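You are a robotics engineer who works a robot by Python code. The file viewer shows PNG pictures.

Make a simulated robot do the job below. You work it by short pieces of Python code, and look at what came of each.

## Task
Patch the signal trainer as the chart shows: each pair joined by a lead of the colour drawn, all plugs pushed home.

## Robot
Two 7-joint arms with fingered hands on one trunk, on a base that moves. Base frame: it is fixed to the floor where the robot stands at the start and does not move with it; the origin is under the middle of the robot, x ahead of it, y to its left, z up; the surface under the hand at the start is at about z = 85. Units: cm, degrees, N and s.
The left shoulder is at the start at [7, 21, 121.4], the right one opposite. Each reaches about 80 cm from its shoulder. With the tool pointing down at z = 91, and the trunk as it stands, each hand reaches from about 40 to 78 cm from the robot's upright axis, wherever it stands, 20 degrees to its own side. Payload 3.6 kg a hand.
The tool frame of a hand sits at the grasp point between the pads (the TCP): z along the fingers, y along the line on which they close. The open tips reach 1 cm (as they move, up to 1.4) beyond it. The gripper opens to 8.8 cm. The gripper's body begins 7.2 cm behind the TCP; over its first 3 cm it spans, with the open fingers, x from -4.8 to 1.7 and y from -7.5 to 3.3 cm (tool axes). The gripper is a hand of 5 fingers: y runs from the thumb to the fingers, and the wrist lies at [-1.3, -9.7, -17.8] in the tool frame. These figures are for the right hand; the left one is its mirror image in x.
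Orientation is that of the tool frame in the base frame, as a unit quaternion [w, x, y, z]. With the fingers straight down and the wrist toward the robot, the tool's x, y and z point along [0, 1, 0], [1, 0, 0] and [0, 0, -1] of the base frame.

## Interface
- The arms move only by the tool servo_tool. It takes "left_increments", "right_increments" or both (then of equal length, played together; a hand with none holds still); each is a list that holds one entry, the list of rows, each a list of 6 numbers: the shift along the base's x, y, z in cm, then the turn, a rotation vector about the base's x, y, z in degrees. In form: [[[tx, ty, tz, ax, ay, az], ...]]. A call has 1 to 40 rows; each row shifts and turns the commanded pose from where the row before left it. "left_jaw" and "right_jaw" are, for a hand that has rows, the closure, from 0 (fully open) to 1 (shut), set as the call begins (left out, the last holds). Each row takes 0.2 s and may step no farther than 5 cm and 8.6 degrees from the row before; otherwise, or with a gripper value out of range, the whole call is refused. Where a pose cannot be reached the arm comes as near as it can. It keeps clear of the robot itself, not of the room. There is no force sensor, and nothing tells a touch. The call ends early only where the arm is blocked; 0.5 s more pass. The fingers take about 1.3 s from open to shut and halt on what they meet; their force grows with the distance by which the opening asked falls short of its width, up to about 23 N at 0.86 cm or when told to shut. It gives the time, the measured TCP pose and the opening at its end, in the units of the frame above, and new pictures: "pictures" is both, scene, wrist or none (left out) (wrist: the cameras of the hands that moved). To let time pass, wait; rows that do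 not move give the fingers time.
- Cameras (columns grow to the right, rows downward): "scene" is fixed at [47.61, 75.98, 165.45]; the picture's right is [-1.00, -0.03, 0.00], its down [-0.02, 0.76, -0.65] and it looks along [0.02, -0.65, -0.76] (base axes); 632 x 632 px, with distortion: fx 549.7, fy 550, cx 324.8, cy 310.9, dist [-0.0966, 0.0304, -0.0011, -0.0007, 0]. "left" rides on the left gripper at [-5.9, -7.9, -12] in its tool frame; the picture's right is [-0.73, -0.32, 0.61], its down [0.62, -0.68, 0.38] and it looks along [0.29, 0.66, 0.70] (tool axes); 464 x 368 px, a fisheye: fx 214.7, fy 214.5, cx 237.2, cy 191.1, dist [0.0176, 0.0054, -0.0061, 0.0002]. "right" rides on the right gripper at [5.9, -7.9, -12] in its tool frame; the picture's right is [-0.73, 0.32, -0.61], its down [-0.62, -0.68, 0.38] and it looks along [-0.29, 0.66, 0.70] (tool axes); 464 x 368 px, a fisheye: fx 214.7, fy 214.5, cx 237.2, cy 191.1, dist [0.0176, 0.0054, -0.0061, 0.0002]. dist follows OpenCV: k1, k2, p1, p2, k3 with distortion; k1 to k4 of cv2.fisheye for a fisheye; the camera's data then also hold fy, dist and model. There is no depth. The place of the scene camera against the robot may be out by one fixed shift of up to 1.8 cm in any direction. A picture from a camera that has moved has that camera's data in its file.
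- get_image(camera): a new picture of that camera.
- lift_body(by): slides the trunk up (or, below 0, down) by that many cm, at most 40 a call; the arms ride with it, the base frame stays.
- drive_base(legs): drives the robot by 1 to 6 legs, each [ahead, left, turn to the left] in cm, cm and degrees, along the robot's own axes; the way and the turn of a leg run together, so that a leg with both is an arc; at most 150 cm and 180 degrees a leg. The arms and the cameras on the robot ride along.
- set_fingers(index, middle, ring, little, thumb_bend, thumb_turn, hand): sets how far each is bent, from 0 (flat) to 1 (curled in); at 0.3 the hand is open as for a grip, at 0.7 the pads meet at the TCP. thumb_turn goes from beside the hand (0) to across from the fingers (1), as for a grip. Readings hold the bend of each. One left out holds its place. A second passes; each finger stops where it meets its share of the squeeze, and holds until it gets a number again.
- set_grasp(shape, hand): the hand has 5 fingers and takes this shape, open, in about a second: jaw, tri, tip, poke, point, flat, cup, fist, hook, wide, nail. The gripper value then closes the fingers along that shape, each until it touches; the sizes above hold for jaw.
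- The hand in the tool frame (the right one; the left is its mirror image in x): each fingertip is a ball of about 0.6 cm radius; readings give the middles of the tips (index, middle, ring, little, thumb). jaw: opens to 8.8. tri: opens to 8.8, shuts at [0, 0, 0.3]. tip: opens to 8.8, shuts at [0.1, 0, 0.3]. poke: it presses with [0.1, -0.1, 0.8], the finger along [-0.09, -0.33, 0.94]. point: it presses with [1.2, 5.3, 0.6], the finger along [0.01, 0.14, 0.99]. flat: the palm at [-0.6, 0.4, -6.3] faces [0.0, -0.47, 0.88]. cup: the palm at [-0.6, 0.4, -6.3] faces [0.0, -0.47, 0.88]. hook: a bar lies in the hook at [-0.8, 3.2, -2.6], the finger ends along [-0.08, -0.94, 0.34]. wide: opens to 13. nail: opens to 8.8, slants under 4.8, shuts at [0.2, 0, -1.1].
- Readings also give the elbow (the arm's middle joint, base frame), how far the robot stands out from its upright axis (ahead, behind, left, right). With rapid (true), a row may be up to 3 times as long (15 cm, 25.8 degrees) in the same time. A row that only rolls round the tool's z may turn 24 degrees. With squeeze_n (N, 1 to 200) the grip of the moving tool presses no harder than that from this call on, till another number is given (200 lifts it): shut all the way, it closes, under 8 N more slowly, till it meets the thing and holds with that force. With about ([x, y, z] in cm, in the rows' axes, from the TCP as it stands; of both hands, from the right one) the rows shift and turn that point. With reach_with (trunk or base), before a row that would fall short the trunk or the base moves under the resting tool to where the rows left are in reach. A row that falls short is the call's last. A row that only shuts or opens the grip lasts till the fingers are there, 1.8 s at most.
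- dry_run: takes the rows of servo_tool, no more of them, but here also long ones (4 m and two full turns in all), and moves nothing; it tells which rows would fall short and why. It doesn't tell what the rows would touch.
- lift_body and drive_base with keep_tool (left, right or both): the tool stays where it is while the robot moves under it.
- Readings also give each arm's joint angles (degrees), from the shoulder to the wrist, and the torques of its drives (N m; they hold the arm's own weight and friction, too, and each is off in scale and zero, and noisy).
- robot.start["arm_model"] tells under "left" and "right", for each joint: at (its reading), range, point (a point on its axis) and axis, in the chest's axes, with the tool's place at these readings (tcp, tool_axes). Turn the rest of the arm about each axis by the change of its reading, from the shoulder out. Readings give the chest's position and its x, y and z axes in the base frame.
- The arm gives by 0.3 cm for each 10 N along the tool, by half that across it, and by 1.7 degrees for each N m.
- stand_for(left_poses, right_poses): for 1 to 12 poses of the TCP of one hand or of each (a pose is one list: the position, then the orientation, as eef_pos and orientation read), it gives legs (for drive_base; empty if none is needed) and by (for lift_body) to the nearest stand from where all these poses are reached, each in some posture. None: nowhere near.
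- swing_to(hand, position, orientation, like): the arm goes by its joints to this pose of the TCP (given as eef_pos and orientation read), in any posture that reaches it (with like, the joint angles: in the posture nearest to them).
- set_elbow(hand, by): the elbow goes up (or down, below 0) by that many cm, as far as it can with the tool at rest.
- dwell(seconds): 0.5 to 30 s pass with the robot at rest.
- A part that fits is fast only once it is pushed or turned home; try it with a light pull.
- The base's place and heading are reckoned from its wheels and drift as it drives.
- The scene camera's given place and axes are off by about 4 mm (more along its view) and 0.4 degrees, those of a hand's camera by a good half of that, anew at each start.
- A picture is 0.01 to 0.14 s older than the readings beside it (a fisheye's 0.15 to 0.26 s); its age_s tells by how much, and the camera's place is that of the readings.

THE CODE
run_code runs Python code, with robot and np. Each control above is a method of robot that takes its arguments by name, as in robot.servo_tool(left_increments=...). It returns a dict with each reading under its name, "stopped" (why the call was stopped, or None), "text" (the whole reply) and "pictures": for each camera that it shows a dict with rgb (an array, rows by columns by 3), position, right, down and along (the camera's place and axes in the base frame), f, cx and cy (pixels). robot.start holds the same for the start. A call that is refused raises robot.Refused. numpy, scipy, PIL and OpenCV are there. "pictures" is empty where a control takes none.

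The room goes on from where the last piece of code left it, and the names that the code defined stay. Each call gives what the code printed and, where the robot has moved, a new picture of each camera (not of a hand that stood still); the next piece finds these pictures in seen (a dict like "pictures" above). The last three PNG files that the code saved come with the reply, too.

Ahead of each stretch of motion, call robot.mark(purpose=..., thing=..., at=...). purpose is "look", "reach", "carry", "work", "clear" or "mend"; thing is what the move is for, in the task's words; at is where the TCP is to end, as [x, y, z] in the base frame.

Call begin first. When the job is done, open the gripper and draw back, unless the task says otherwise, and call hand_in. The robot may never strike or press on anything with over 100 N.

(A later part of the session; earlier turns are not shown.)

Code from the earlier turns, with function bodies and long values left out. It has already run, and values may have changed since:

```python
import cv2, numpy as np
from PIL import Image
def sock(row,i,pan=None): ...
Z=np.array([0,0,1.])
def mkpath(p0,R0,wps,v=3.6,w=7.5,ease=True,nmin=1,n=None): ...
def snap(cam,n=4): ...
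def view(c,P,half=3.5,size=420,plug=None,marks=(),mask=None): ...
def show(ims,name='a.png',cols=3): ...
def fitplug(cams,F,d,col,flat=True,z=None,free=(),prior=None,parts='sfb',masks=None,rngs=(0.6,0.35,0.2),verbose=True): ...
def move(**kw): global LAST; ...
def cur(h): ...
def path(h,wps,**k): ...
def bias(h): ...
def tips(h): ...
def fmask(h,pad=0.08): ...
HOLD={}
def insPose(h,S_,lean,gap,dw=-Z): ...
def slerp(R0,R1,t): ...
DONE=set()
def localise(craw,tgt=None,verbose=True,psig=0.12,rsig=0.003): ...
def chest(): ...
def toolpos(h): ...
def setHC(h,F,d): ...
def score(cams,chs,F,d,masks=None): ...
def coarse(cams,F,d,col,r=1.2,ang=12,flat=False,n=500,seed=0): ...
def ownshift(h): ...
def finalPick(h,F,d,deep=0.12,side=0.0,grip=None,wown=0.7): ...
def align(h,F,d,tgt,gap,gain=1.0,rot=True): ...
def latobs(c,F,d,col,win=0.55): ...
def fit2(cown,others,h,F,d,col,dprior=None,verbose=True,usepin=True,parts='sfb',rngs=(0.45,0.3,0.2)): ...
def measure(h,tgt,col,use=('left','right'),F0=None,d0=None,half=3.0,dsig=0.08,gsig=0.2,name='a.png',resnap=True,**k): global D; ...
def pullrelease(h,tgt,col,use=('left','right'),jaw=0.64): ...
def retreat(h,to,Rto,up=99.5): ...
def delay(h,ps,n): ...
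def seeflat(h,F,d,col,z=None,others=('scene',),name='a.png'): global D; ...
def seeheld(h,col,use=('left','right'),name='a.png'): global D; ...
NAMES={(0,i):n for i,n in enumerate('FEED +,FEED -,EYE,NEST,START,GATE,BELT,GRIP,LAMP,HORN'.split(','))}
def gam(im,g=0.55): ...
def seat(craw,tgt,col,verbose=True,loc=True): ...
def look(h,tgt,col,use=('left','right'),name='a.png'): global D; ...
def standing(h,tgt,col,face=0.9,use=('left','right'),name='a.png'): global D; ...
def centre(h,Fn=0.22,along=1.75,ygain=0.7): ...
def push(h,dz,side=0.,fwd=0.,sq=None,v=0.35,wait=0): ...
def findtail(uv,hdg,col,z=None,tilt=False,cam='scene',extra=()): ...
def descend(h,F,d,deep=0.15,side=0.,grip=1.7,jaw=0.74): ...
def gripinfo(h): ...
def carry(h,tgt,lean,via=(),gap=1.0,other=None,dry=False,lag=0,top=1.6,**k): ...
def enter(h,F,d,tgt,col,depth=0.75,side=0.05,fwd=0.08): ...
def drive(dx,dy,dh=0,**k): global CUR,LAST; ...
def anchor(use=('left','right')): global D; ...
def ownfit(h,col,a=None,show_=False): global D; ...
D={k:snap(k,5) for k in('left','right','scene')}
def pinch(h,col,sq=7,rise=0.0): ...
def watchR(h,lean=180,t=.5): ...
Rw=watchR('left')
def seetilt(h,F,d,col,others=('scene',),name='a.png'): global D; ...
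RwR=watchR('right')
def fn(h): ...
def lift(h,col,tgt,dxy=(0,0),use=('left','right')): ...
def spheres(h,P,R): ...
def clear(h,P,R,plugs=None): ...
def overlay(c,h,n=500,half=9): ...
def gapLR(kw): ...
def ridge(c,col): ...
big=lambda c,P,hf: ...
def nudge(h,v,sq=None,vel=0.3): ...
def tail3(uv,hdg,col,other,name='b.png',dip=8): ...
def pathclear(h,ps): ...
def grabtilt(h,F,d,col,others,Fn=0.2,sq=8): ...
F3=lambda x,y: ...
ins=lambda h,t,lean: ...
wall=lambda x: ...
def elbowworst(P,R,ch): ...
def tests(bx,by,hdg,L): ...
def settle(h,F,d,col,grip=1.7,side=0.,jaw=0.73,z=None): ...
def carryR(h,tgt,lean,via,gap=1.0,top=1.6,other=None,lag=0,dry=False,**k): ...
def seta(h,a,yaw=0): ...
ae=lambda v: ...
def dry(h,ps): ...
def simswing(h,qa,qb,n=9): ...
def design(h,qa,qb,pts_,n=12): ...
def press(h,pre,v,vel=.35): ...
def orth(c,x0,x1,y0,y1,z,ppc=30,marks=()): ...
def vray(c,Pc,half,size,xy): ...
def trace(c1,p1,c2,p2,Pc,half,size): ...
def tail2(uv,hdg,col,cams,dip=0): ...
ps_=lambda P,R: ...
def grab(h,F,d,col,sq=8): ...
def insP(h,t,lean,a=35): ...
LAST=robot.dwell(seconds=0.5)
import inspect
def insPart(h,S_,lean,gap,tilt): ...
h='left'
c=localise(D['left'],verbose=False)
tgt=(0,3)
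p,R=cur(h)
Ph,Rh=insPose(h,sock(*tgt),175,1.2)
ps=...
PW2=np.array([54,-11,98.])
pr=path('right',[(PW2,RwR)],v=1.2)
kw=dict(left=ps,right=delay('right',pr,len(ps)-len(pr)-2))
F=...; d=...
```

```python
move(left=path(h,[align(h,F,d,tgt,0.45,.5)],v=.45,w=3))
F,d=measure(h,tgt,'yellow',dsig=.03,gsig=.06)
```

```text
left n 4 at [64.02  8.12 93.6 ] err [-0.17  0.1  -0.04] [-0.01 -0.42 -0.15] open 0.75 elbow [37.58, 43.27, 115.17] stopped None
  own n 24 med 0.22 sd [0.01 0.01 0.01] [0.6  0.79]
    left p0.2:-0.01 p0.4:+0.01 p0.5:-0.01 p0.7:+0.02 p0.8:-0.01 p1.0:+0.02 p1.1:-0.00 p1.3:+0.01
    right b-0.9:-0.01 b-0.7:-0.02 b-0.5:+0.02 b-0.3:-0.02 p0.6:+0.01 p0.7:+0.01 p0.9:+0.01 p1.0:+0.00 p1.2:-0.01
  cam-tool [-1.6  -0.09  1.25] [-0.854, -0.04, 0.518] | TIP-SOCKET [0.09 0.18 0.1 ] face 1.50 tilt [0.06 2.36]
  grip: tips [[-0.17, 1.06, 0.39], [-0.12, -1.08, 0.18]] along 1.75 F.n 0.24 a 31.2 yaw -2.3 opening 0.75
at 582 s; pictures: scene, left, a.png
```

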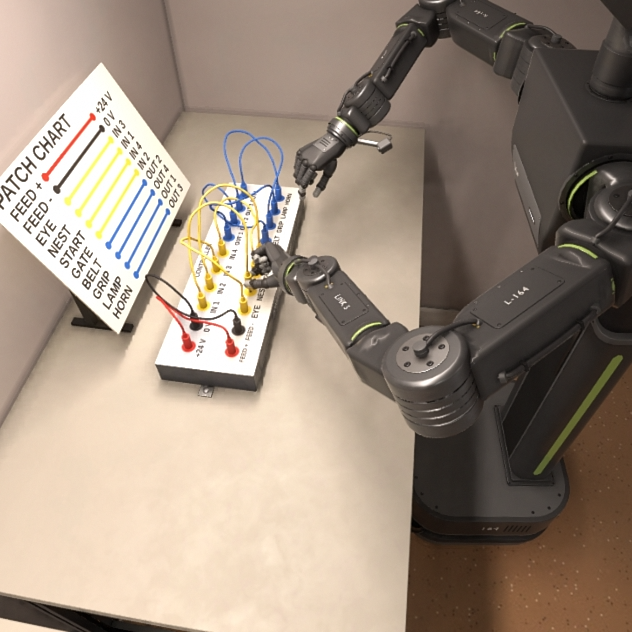

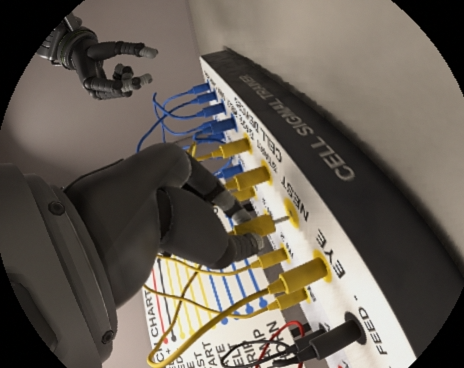

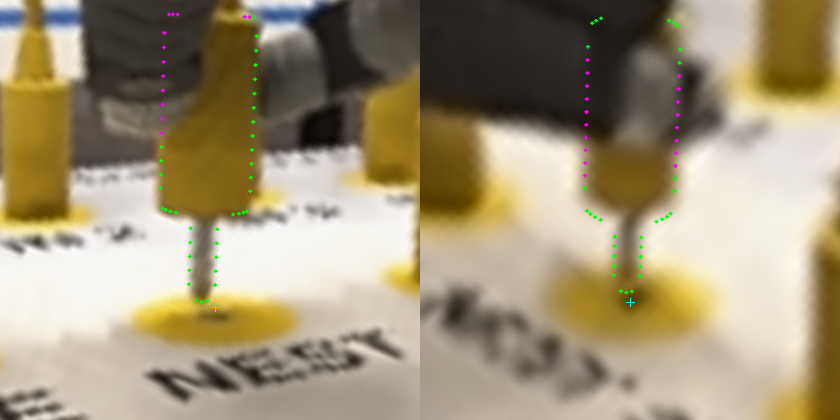

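```python
p,R=cur(h)
robot.mark(purpose="work",thing="push yellow plug home in NEST",at=(p-[0,0,1.7]).tolist())
print(LAST['left_joint torques'][:4])
q=p+[-.09,-.18,0]
move(left=path(h,[(q-[0,0,.08],R),(q-[0,0,.5],R),(q+[.08,.12,-1.0],R)],v=.35))
look(h,tgt,'yellow')
```

```text
[8.84, 0.12, 5.43, 1.16]
left n 5 at [64.05  8.   92.71] err [-0.13  0.04  0.07] [-0.01 -0.42 -0.15] open 0.76 elbow [37.28, 42.86, 114.21] stopped None
  gap by top rim [(-0.5, -0.08, 1), (0.5, 0.72, 54)] view hdg -35
  gap by top rim [(-0.5, -0.24, 0), (0.5, 0.76, 3)] view hdg 44
  tips [[-0.06, 1.08, 0.46], [-0.01, -1.0, 0.26]] torques [7.22, 1.52, 3.96, 1.33] tips-socket [[-0.01, -1.1, 2.41], [0.02, 0.98, 2.55]] tool [-0.28  0.    2.7 ]
at 584 s; pictures: scene, left, a.png
```

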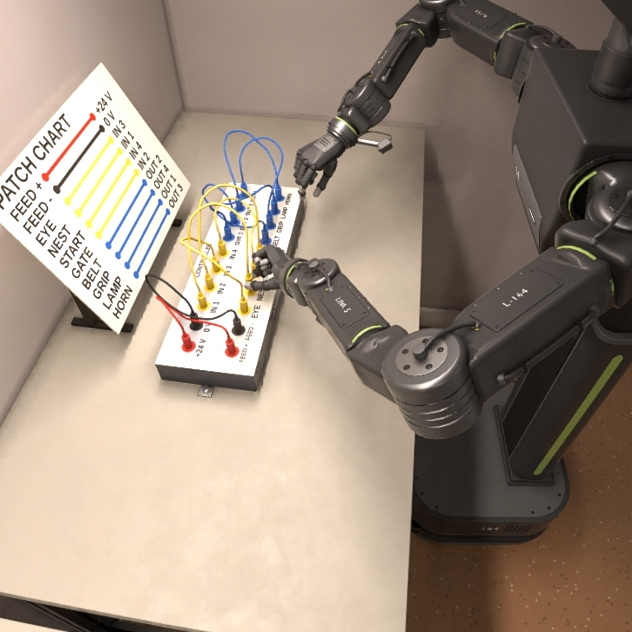

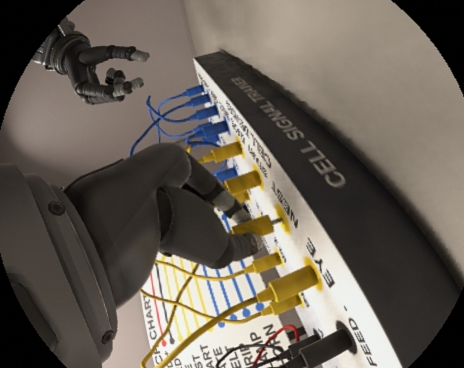

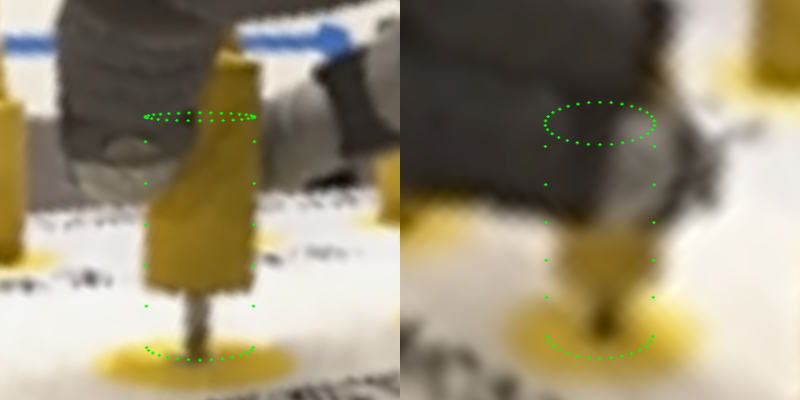

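```python
press(h,(0,.13,0),(.12,.22,-1.42))
look(h,tgt,'yellow')
```

```text
left n 7 at [64.03  8.19 91.91] err [-0.27  0.01  0.69] [-0.12 -0.67 -0.2 ] open 0.53 elbow [36.91, 42.86, 113.13] stopped None
  gap by top rim [(-0.5, 0.1, 1), (0.5, -0.04, 48)] view hdg -36
  gap by top rim [(-0.5, 1.22, 1), (0.5, 0.06, 12)] view hdg 44
  tips [[0.05, 1.0, 0.43], [-0.01, -0.88, 0.2]] torques [4.34, 2.8, -0.18, -1.95] tips-socket [[0.07, -0.91, 1.58], [0.0, 0.98, 1.65]] tool [-0.24  0.12  1.76]
at 586 s; pictures: scene, left, a.png
```

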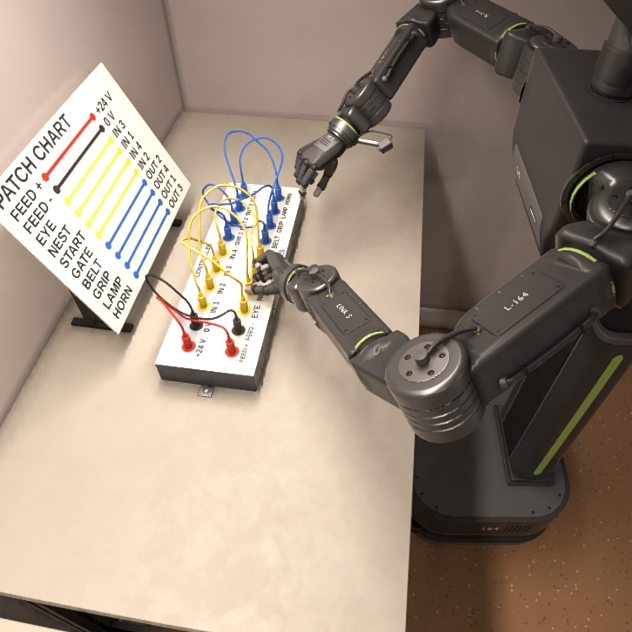

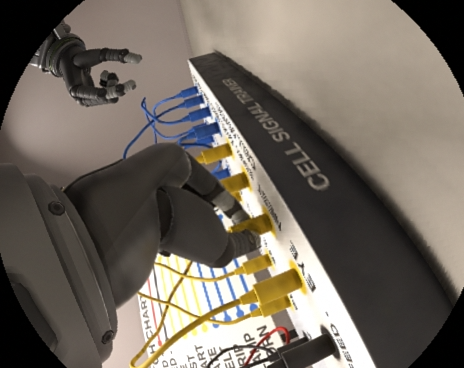

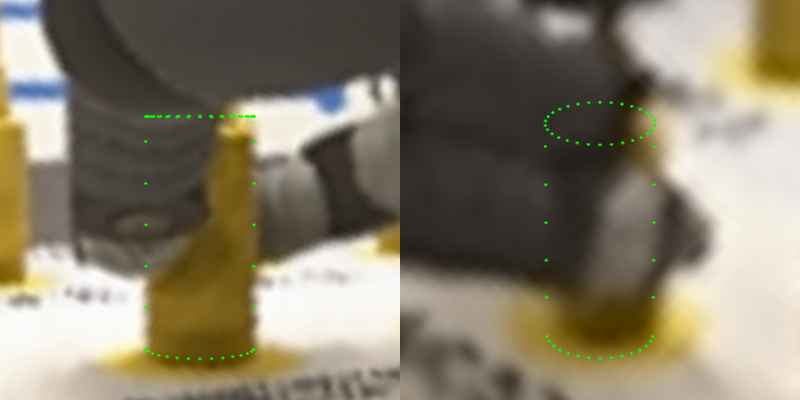

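```python
exec(inspect.getsource(pullrelease).replace("e[1]*.7,1.15]","e[1]*.7,1.35]"),globals()) if False else None
p,R=cur(h); e=bias(h)
robot.mark(purpose="work",thing="light pull on the yellow plug in NEST",at=(p+[0,0,1.2]).tolist())
q=p+[e[0]*.5,e[1]*.7,1.3]
move(left=mkpath(p,R,[(q,R)],v=0.5),left_jaw=1.0,squeeze_n=6); print(' pull torques',LAST['left_joint torques'][:4])
robot.mark(purpose="clear",thing="yellow plug in NEST",at=q.tolist())
move(left=[(q,R)],left_jaw=.70)
look(h,tgt,'yellow')
```

```text
left n 5 at [64.09  8.29 92.38] err [-0.08  0.1  -0.14] [ 0.2  -0.27 -0.03] open 0.62 elbow [37.17, 42.77, 114.24] stopped None
 pull torques [11.78, 2.38, 8.28, 1.48]
left n 1 at [64.13  8.56 92.59] err [-0.04  0.37  0.07] [ 0.09 -0.42 -0.09] open 2.55 elbow [37.26, 42.94, 114.26] stopped None
  gap by top rim [(-0.5, 0.7, 54), (0.5, 0.72, 52)] view hdg -36
  gap by top rim [(-0.5, -0.24, 0), (0.5, -0.1, 0)] view hdg 44
  tips [[0.03, 2.02, 0.45], [0.05, -2.02, 0.28]] torques [8.97, 0.66, 5.42, 1.82] tips-socket [[0.05, -1.74, 2.43], [0.26, 2.29, 2.54]] tool [-0.17  0.3   2.64]
at 589 s; pictures: scene, left, a.png
```

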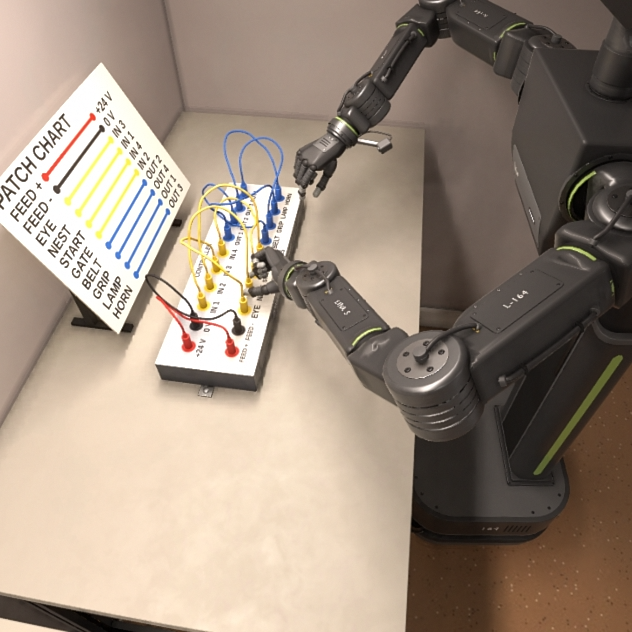

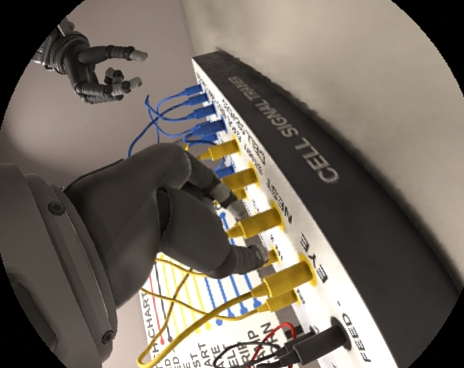

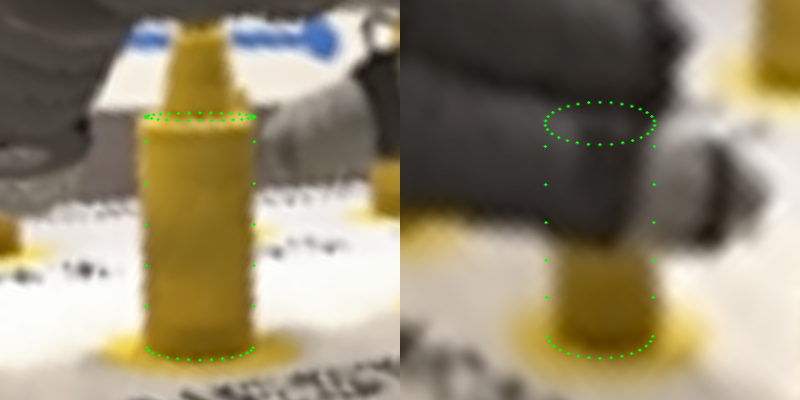

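```python
DONE.add((0,3)); p,R=cur(h)
pl=path('left',[(p+[-2.6,.2,1.6],R),(np.array([56,9.5,96.]),R)],v=2.2)
PW3=np.array([51,-17,97.5]); pr=path('right',[(PW3,RwR)],v=1.6)
kw=dict(left=pl,right=pr); print(gapLR(kw),elbowworst(PW3,RwR,chest()))
if move(dry=True,**kw):
    robot.mark(purpose="clear",thing="signal trainer",at=[56,9.5,96.]); move(**kw)
    S=snap('scene'); Image.fromarray(np.clip(S['rgb'][110:400,120:330],0,255).astype(np.uint8)).resize((945,1305),Image.LANCZOS).save('a.png')
    Lc=snap('left',6); Rc=snap('right',6)
    Image.fromarray(np.clip(Lc['rgb'],0,255).astype(np.uint8)).resize((1392,1104),Image.LANCZOS).save('b.png')
    Image.fromarray(np.clip(Rc['rgb'],0,255).astype(np.uint8)).resize((1392,1104),Image.LANCZOS).save('c.png')
```

```text
14.7 3.2834159496060575
dry: 6 rows; every row is in reach
left n 6 at [55.94  9.81 96.13] err [-0.06  0.31  0.13] [ 0.09 -0.42 -0.09] open 2.51 elbow [34.2, 46.87, 115.91] stopped None
right n 6 at [ 51.08 -16.69  97.43] err [ 0.08  0.31 -0.07] [0.2  0.27 0.11] open 2.67 elbow [19.57, -46.31, 121.83] stopped None
at 591 s; pictures: scene, right, left, a.png, b.png, c.png
```

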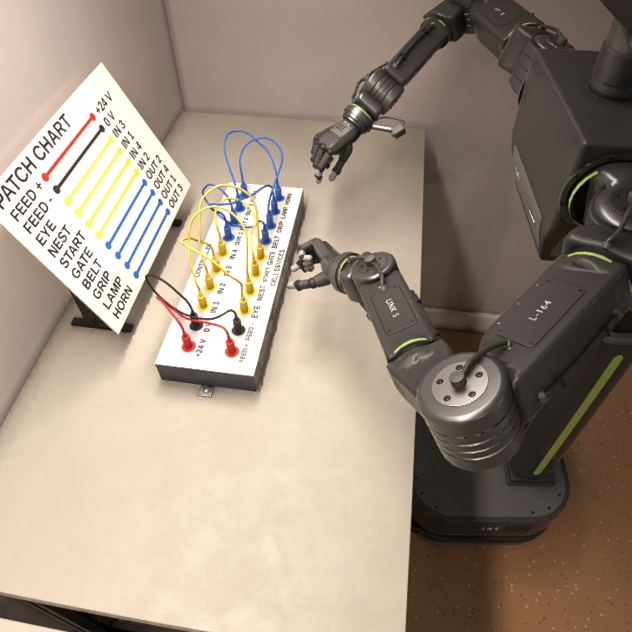

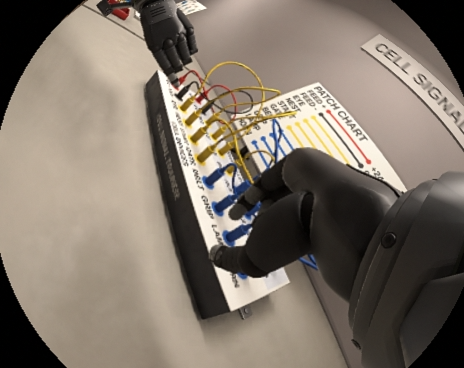

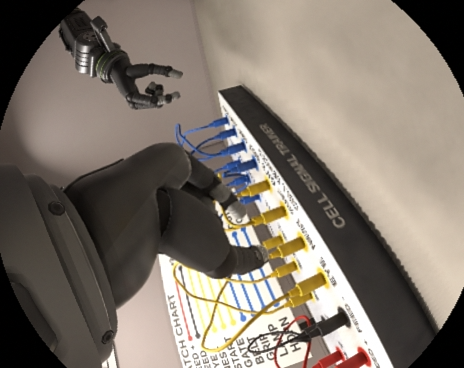

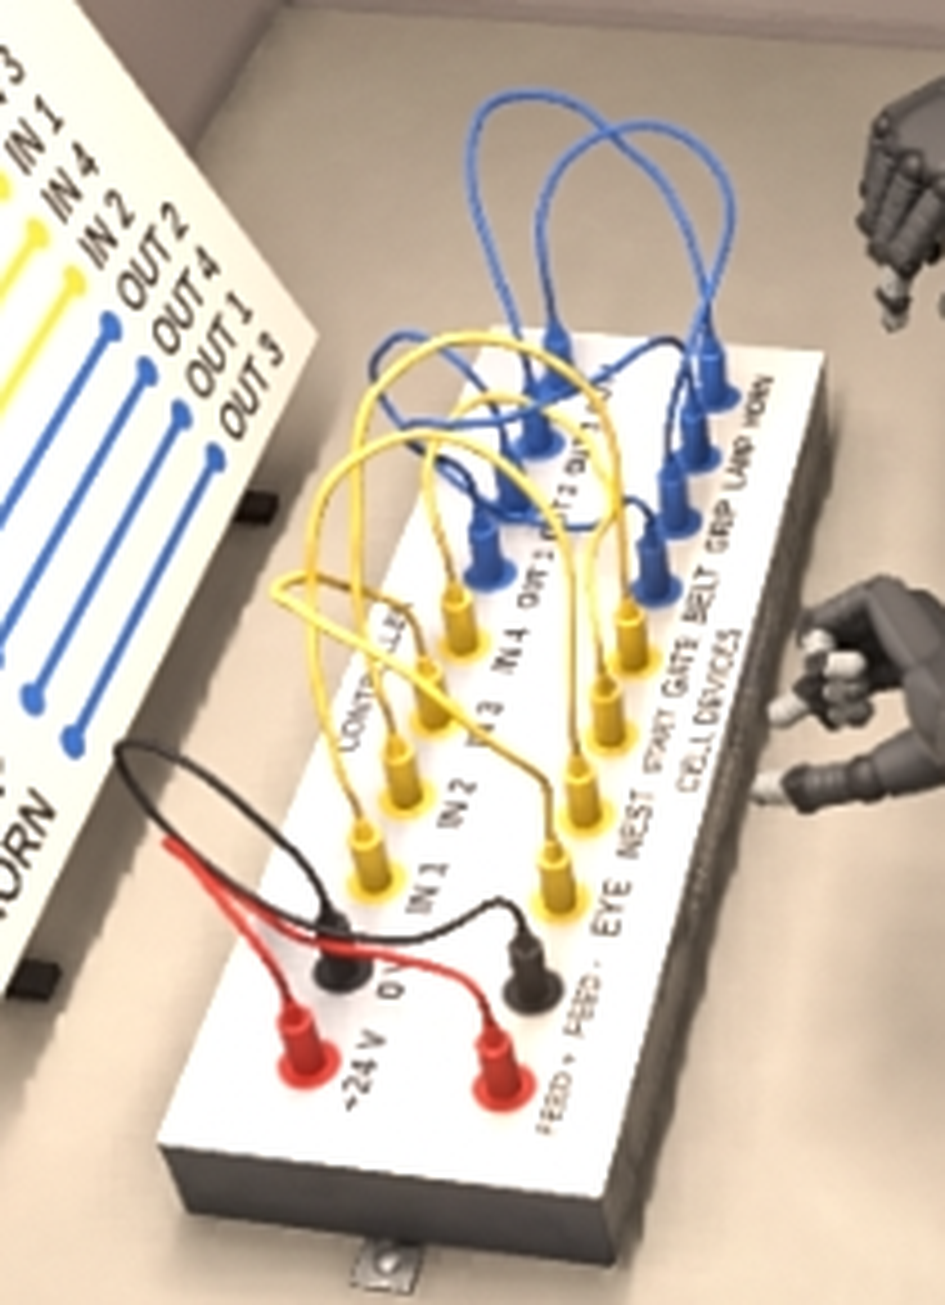

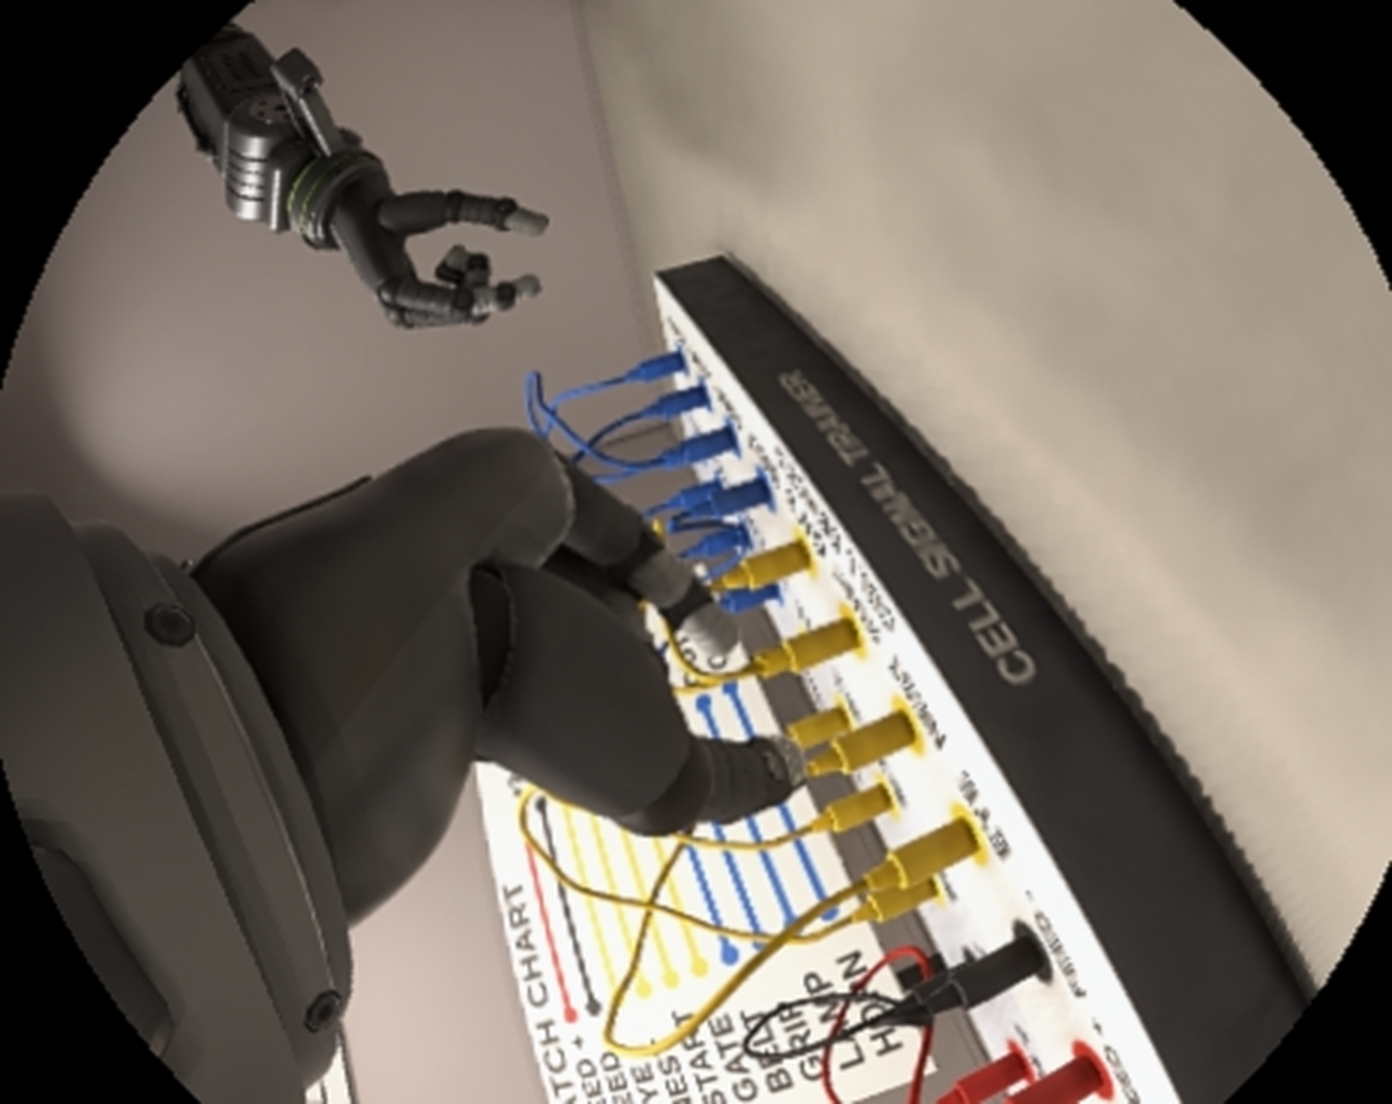

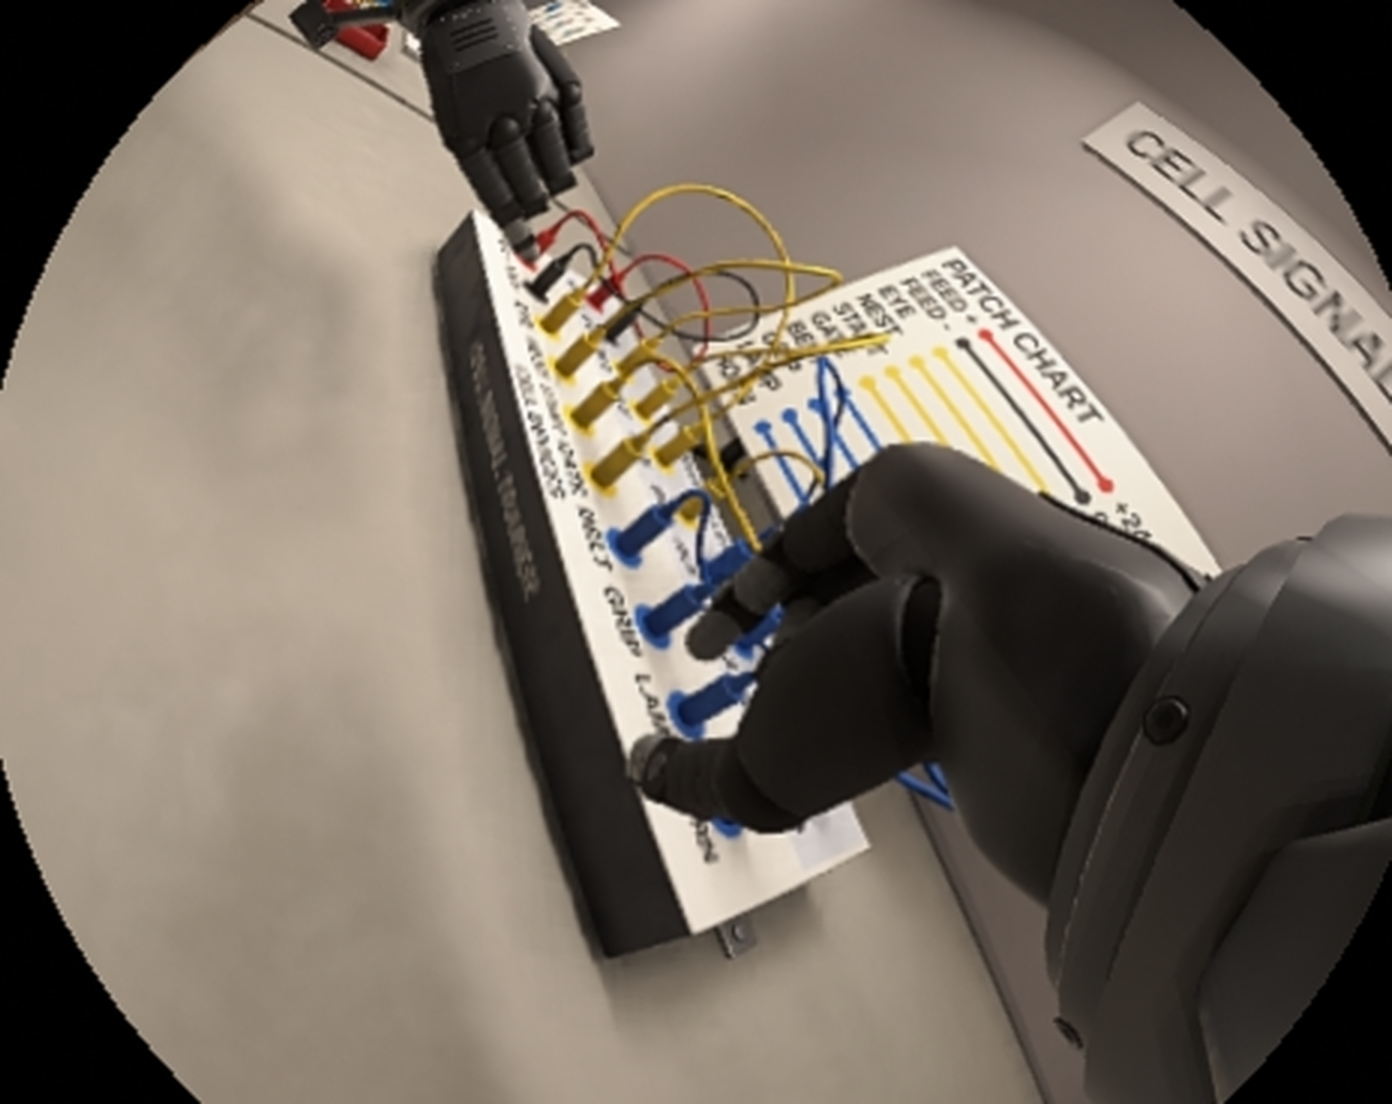

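```python
cl=localise(Lc,verbose=False); cs=localise(snap('scene',3),verbose=False)
def tile(c,t):
    S_=sock(*t); im=gam(view(c,S_+[0,0,1.5],2.4,200,plug=(S_+[0,0,.0],-Z),marks=[S_]),.8); cv2.putText(im,NAMES[t],(3,14),0,.5,(255,0,255),1,cv2.LINE_AA); return im
show([tile(cl,(r,i)) for r in(1,0) for i in range(10)],'a.png',5)
show([tile(cs,(r,i)) for r in(1,0) for i in range(10)],'b.png',5)
s0=np.clip(robot.start['pictures']['scene']['rgb'],0,255).astype(np.uint8); s1=np.clip(snap('scene')['rgb'],0,255).astype(np.uint8)
Image.fromarray(np.hstack([s0[40:420,0:330],s1[40:420,0:330]])).resize((1650,950),Image.LANCZOS).save('c.png')
```

```text
at 591 s; pictures: a.png, b.png, c.png
```

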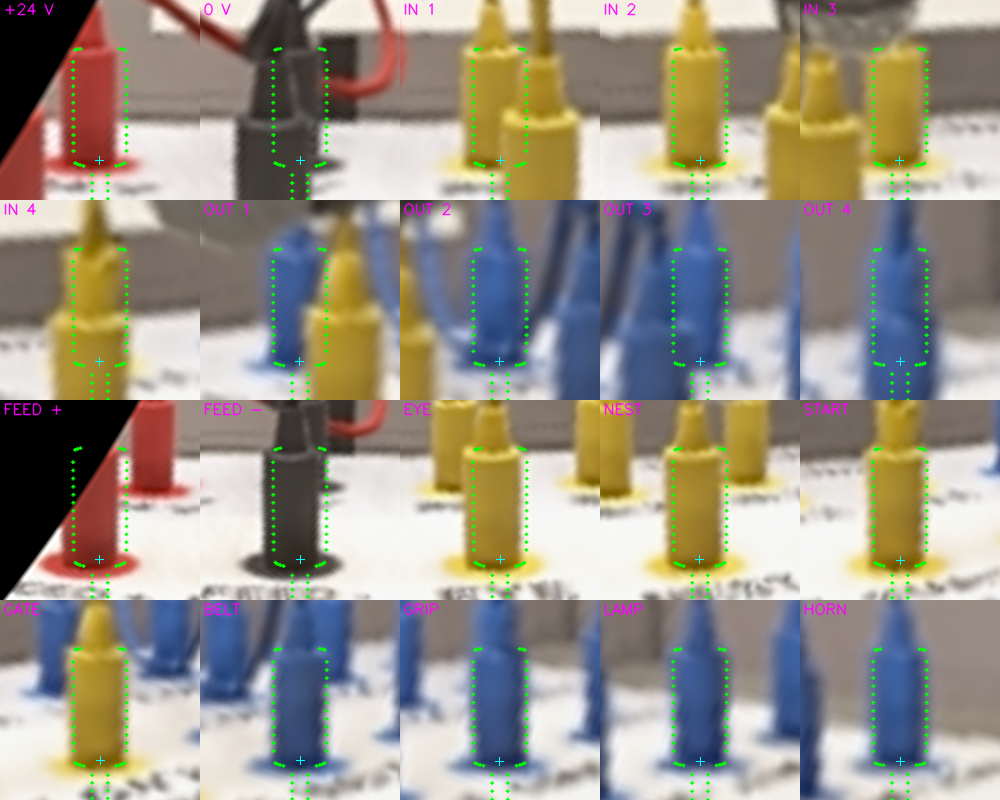

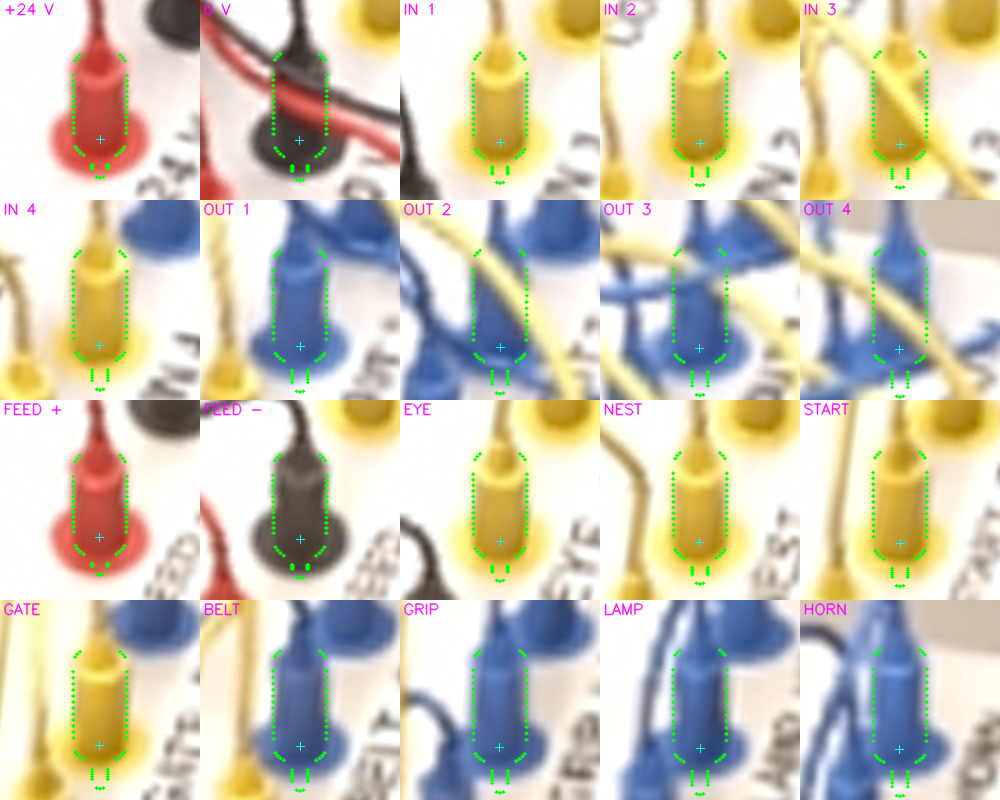

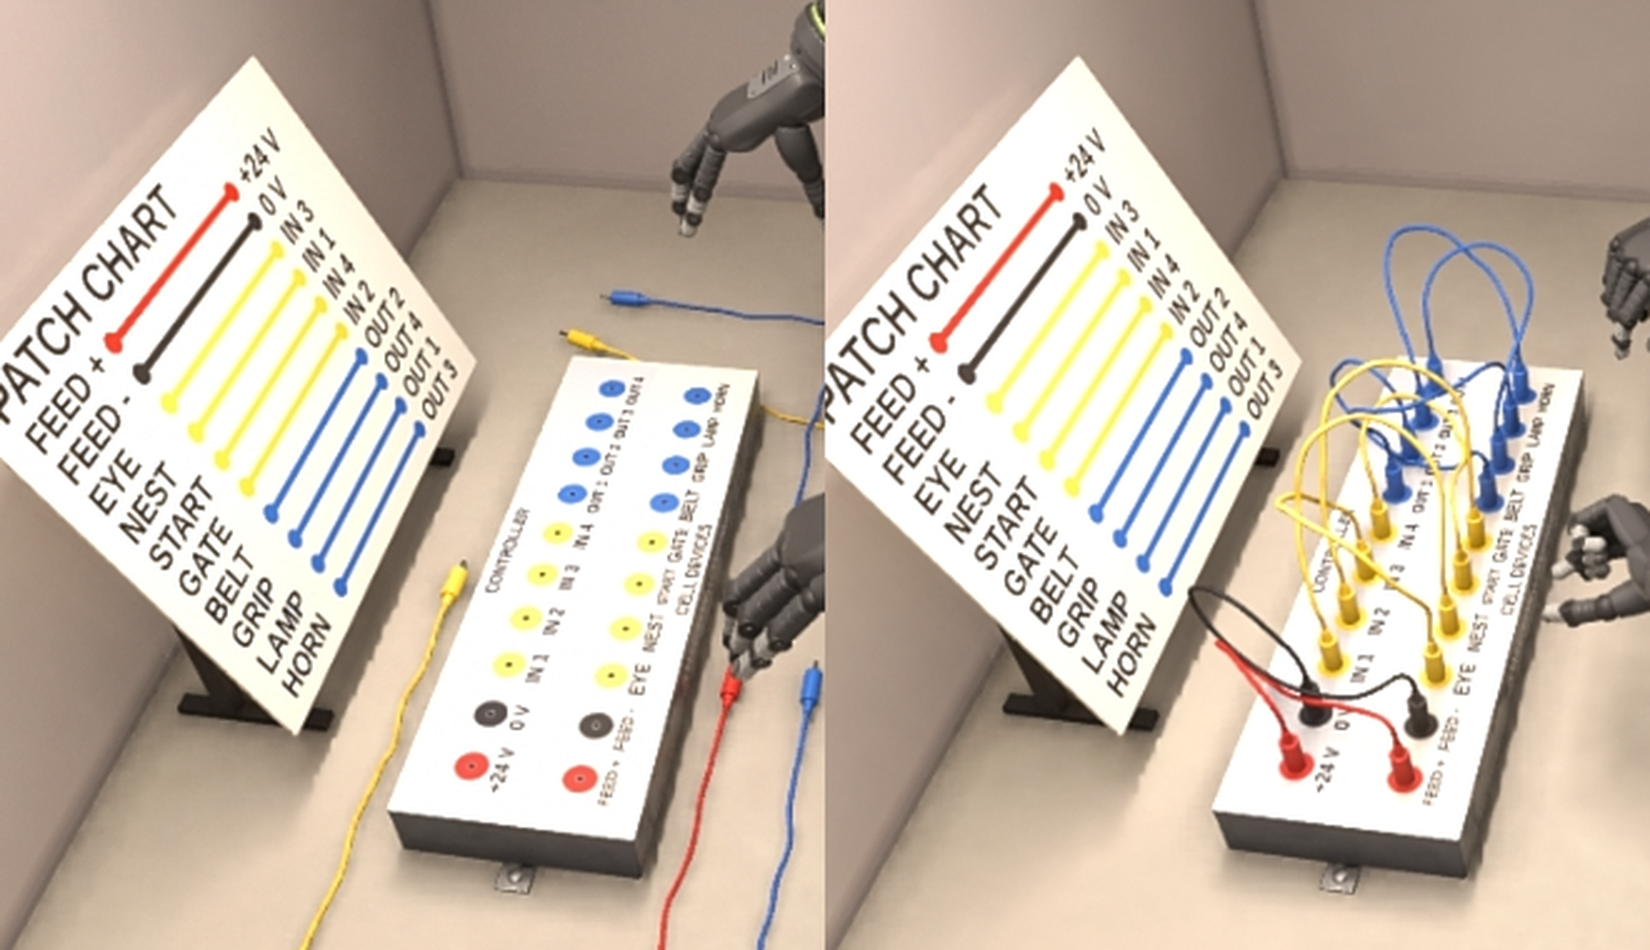

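```python
p,R=cur('left'); PL_=np.array([46,21,101.]); PR_=np.array([46,-17.5,101.])
pl=path('left',[(np.array([51,13,98.5]),slerp(R,Rw,.3)),(PL_,slerp(R,Rw,.7))]); pr=path('right',[(PR_,RwR)],n=len(pl))
kw=dict(left=pl,right=pr); print(gapLR(kw),min(elbowworst(*x,chest()) for x in pr))
if move(dry=True,**kw):
    robot.mark(purpose="clear",thing="signal trainer",at=PL_.tolist()); move(**kw,left_jaw=0.0,right_jaw=0.0)
    print(LAST['left_opening'],LAST['right_opening'])
    cs=localise(snap('scene',3),verbose=False); show([tile(cs,(r,i)) for r in(1,0) for i in range(10)],'b.png',5)
```

```text
20.4 1.9219959409080314
dry: 8 rows; left hand would fall short: row 6, 7, 8 (row 6: joint 4 at its end (1 is at the shoulder); short by 0.7 cm and 2.0 degrees; the last pose is in reach with the trunk moved by 5.0 cm; with reach_with the robot looks for a place from which the rows are in reach)
left fingertips at the last pose, as now bent (base frame): [[46.6, 19.2, 101.3], [44.1, 21.9, 104.7], [44.6, 22.9, 105.7], [45.0, 23.5, 106.4], [44.8, 22.5, 100.1]]
right fingertips at the last pose, as now bent (base frame): [[46.8, -16.3, 101.3], [44.6, -18.9, 104.7], [45.1, -20.2, 105.2], [45.5, -21.1, 105.9], [44.3, -18.7, 100.1]]
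at 591 s; pictures: scene
```

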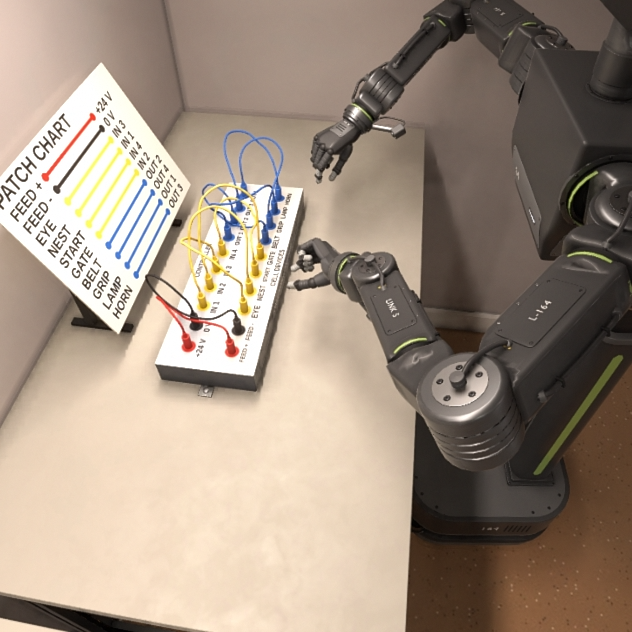

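```python
ok=False
for PL_,t in(([48,18,98.],1.),([49,17,98.],1.),([50,16,98.],1.)):
    PL_=np.array(PL_); PR_=np.array([48,-15.5,98.5])
    pl=path('left',[(PL_,slerp(R,Rw,t))]); pr=path('right',[(PR_,RwR)],n=len(pl))
    kw=dict(left=pl,right=pr); print(gapLR(kw),min(elbowworst(*x,chest()) for x in pr))
    if move(dry=True,**kw): ok=True; break
if ok:
    robot.mark(purpose="clear",thing="signal trainer",at=PL_.tolist()); move(**kw,left_jaw=0.0,right_jaw=0.0)
    print(LAST['left_opening'],LAST['right_opening'])
    cs=localise(snap('scene',3),verbose=False); show([tile(cs,(r,i)) for r in(1,0) for i in range(10)],'b.png',5)
```

```text
20.3 2.803668986460009
dry: 11 rows; every row is in reach
left n 11 at [47.78 18.13 98.1 ] err [-0.22  0.13  0.1 ] [ 0.2  -0.19  0.06] open 8.19 elbow [23.9, 54.17, 117.42] stopped None
right n 11 at [ 48.06 -15.28  98.47] err [ 0.06  0.22 -0.03] [ 0.22  0.28 -0.04] open 7.78 elbow [17.76, -46.74, 121.43] stopped None
8.19 7.78
at 594 s; pictures: scene, right, left, b.png
```

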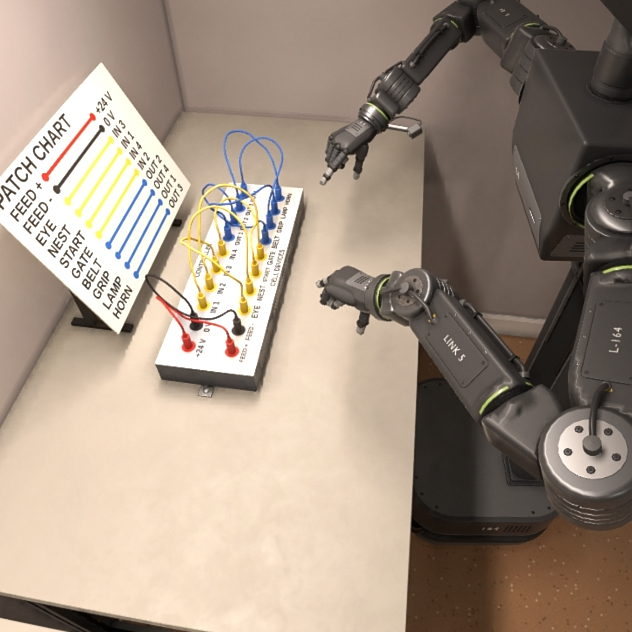

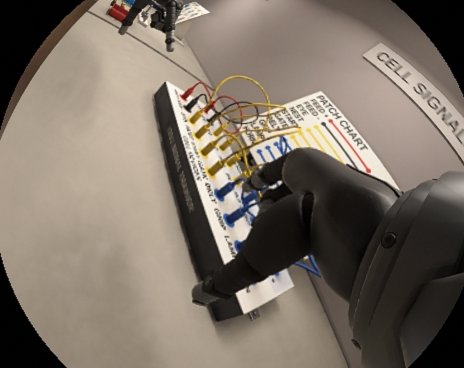

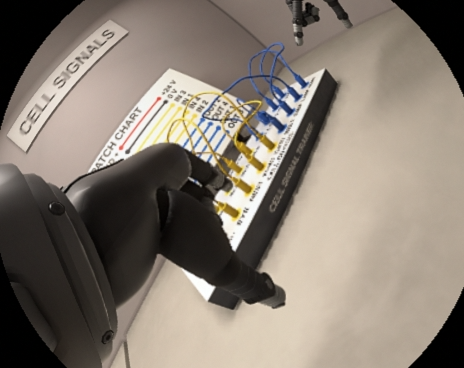

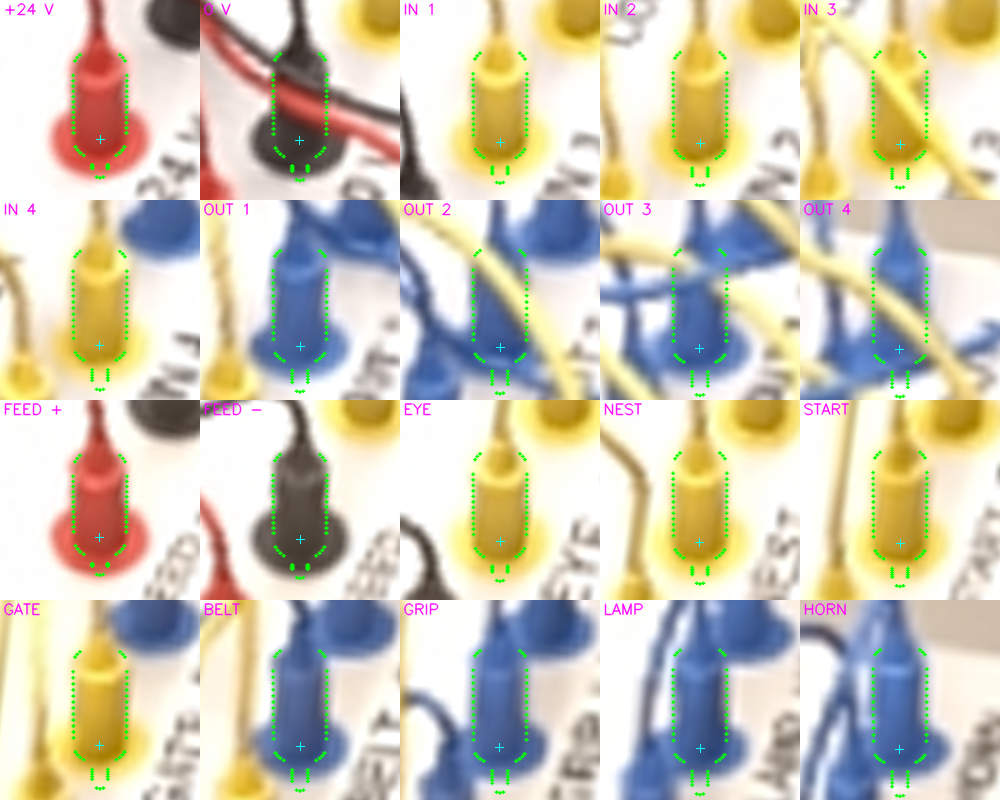

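Request:
hand_in()

```text
Handed in.
```

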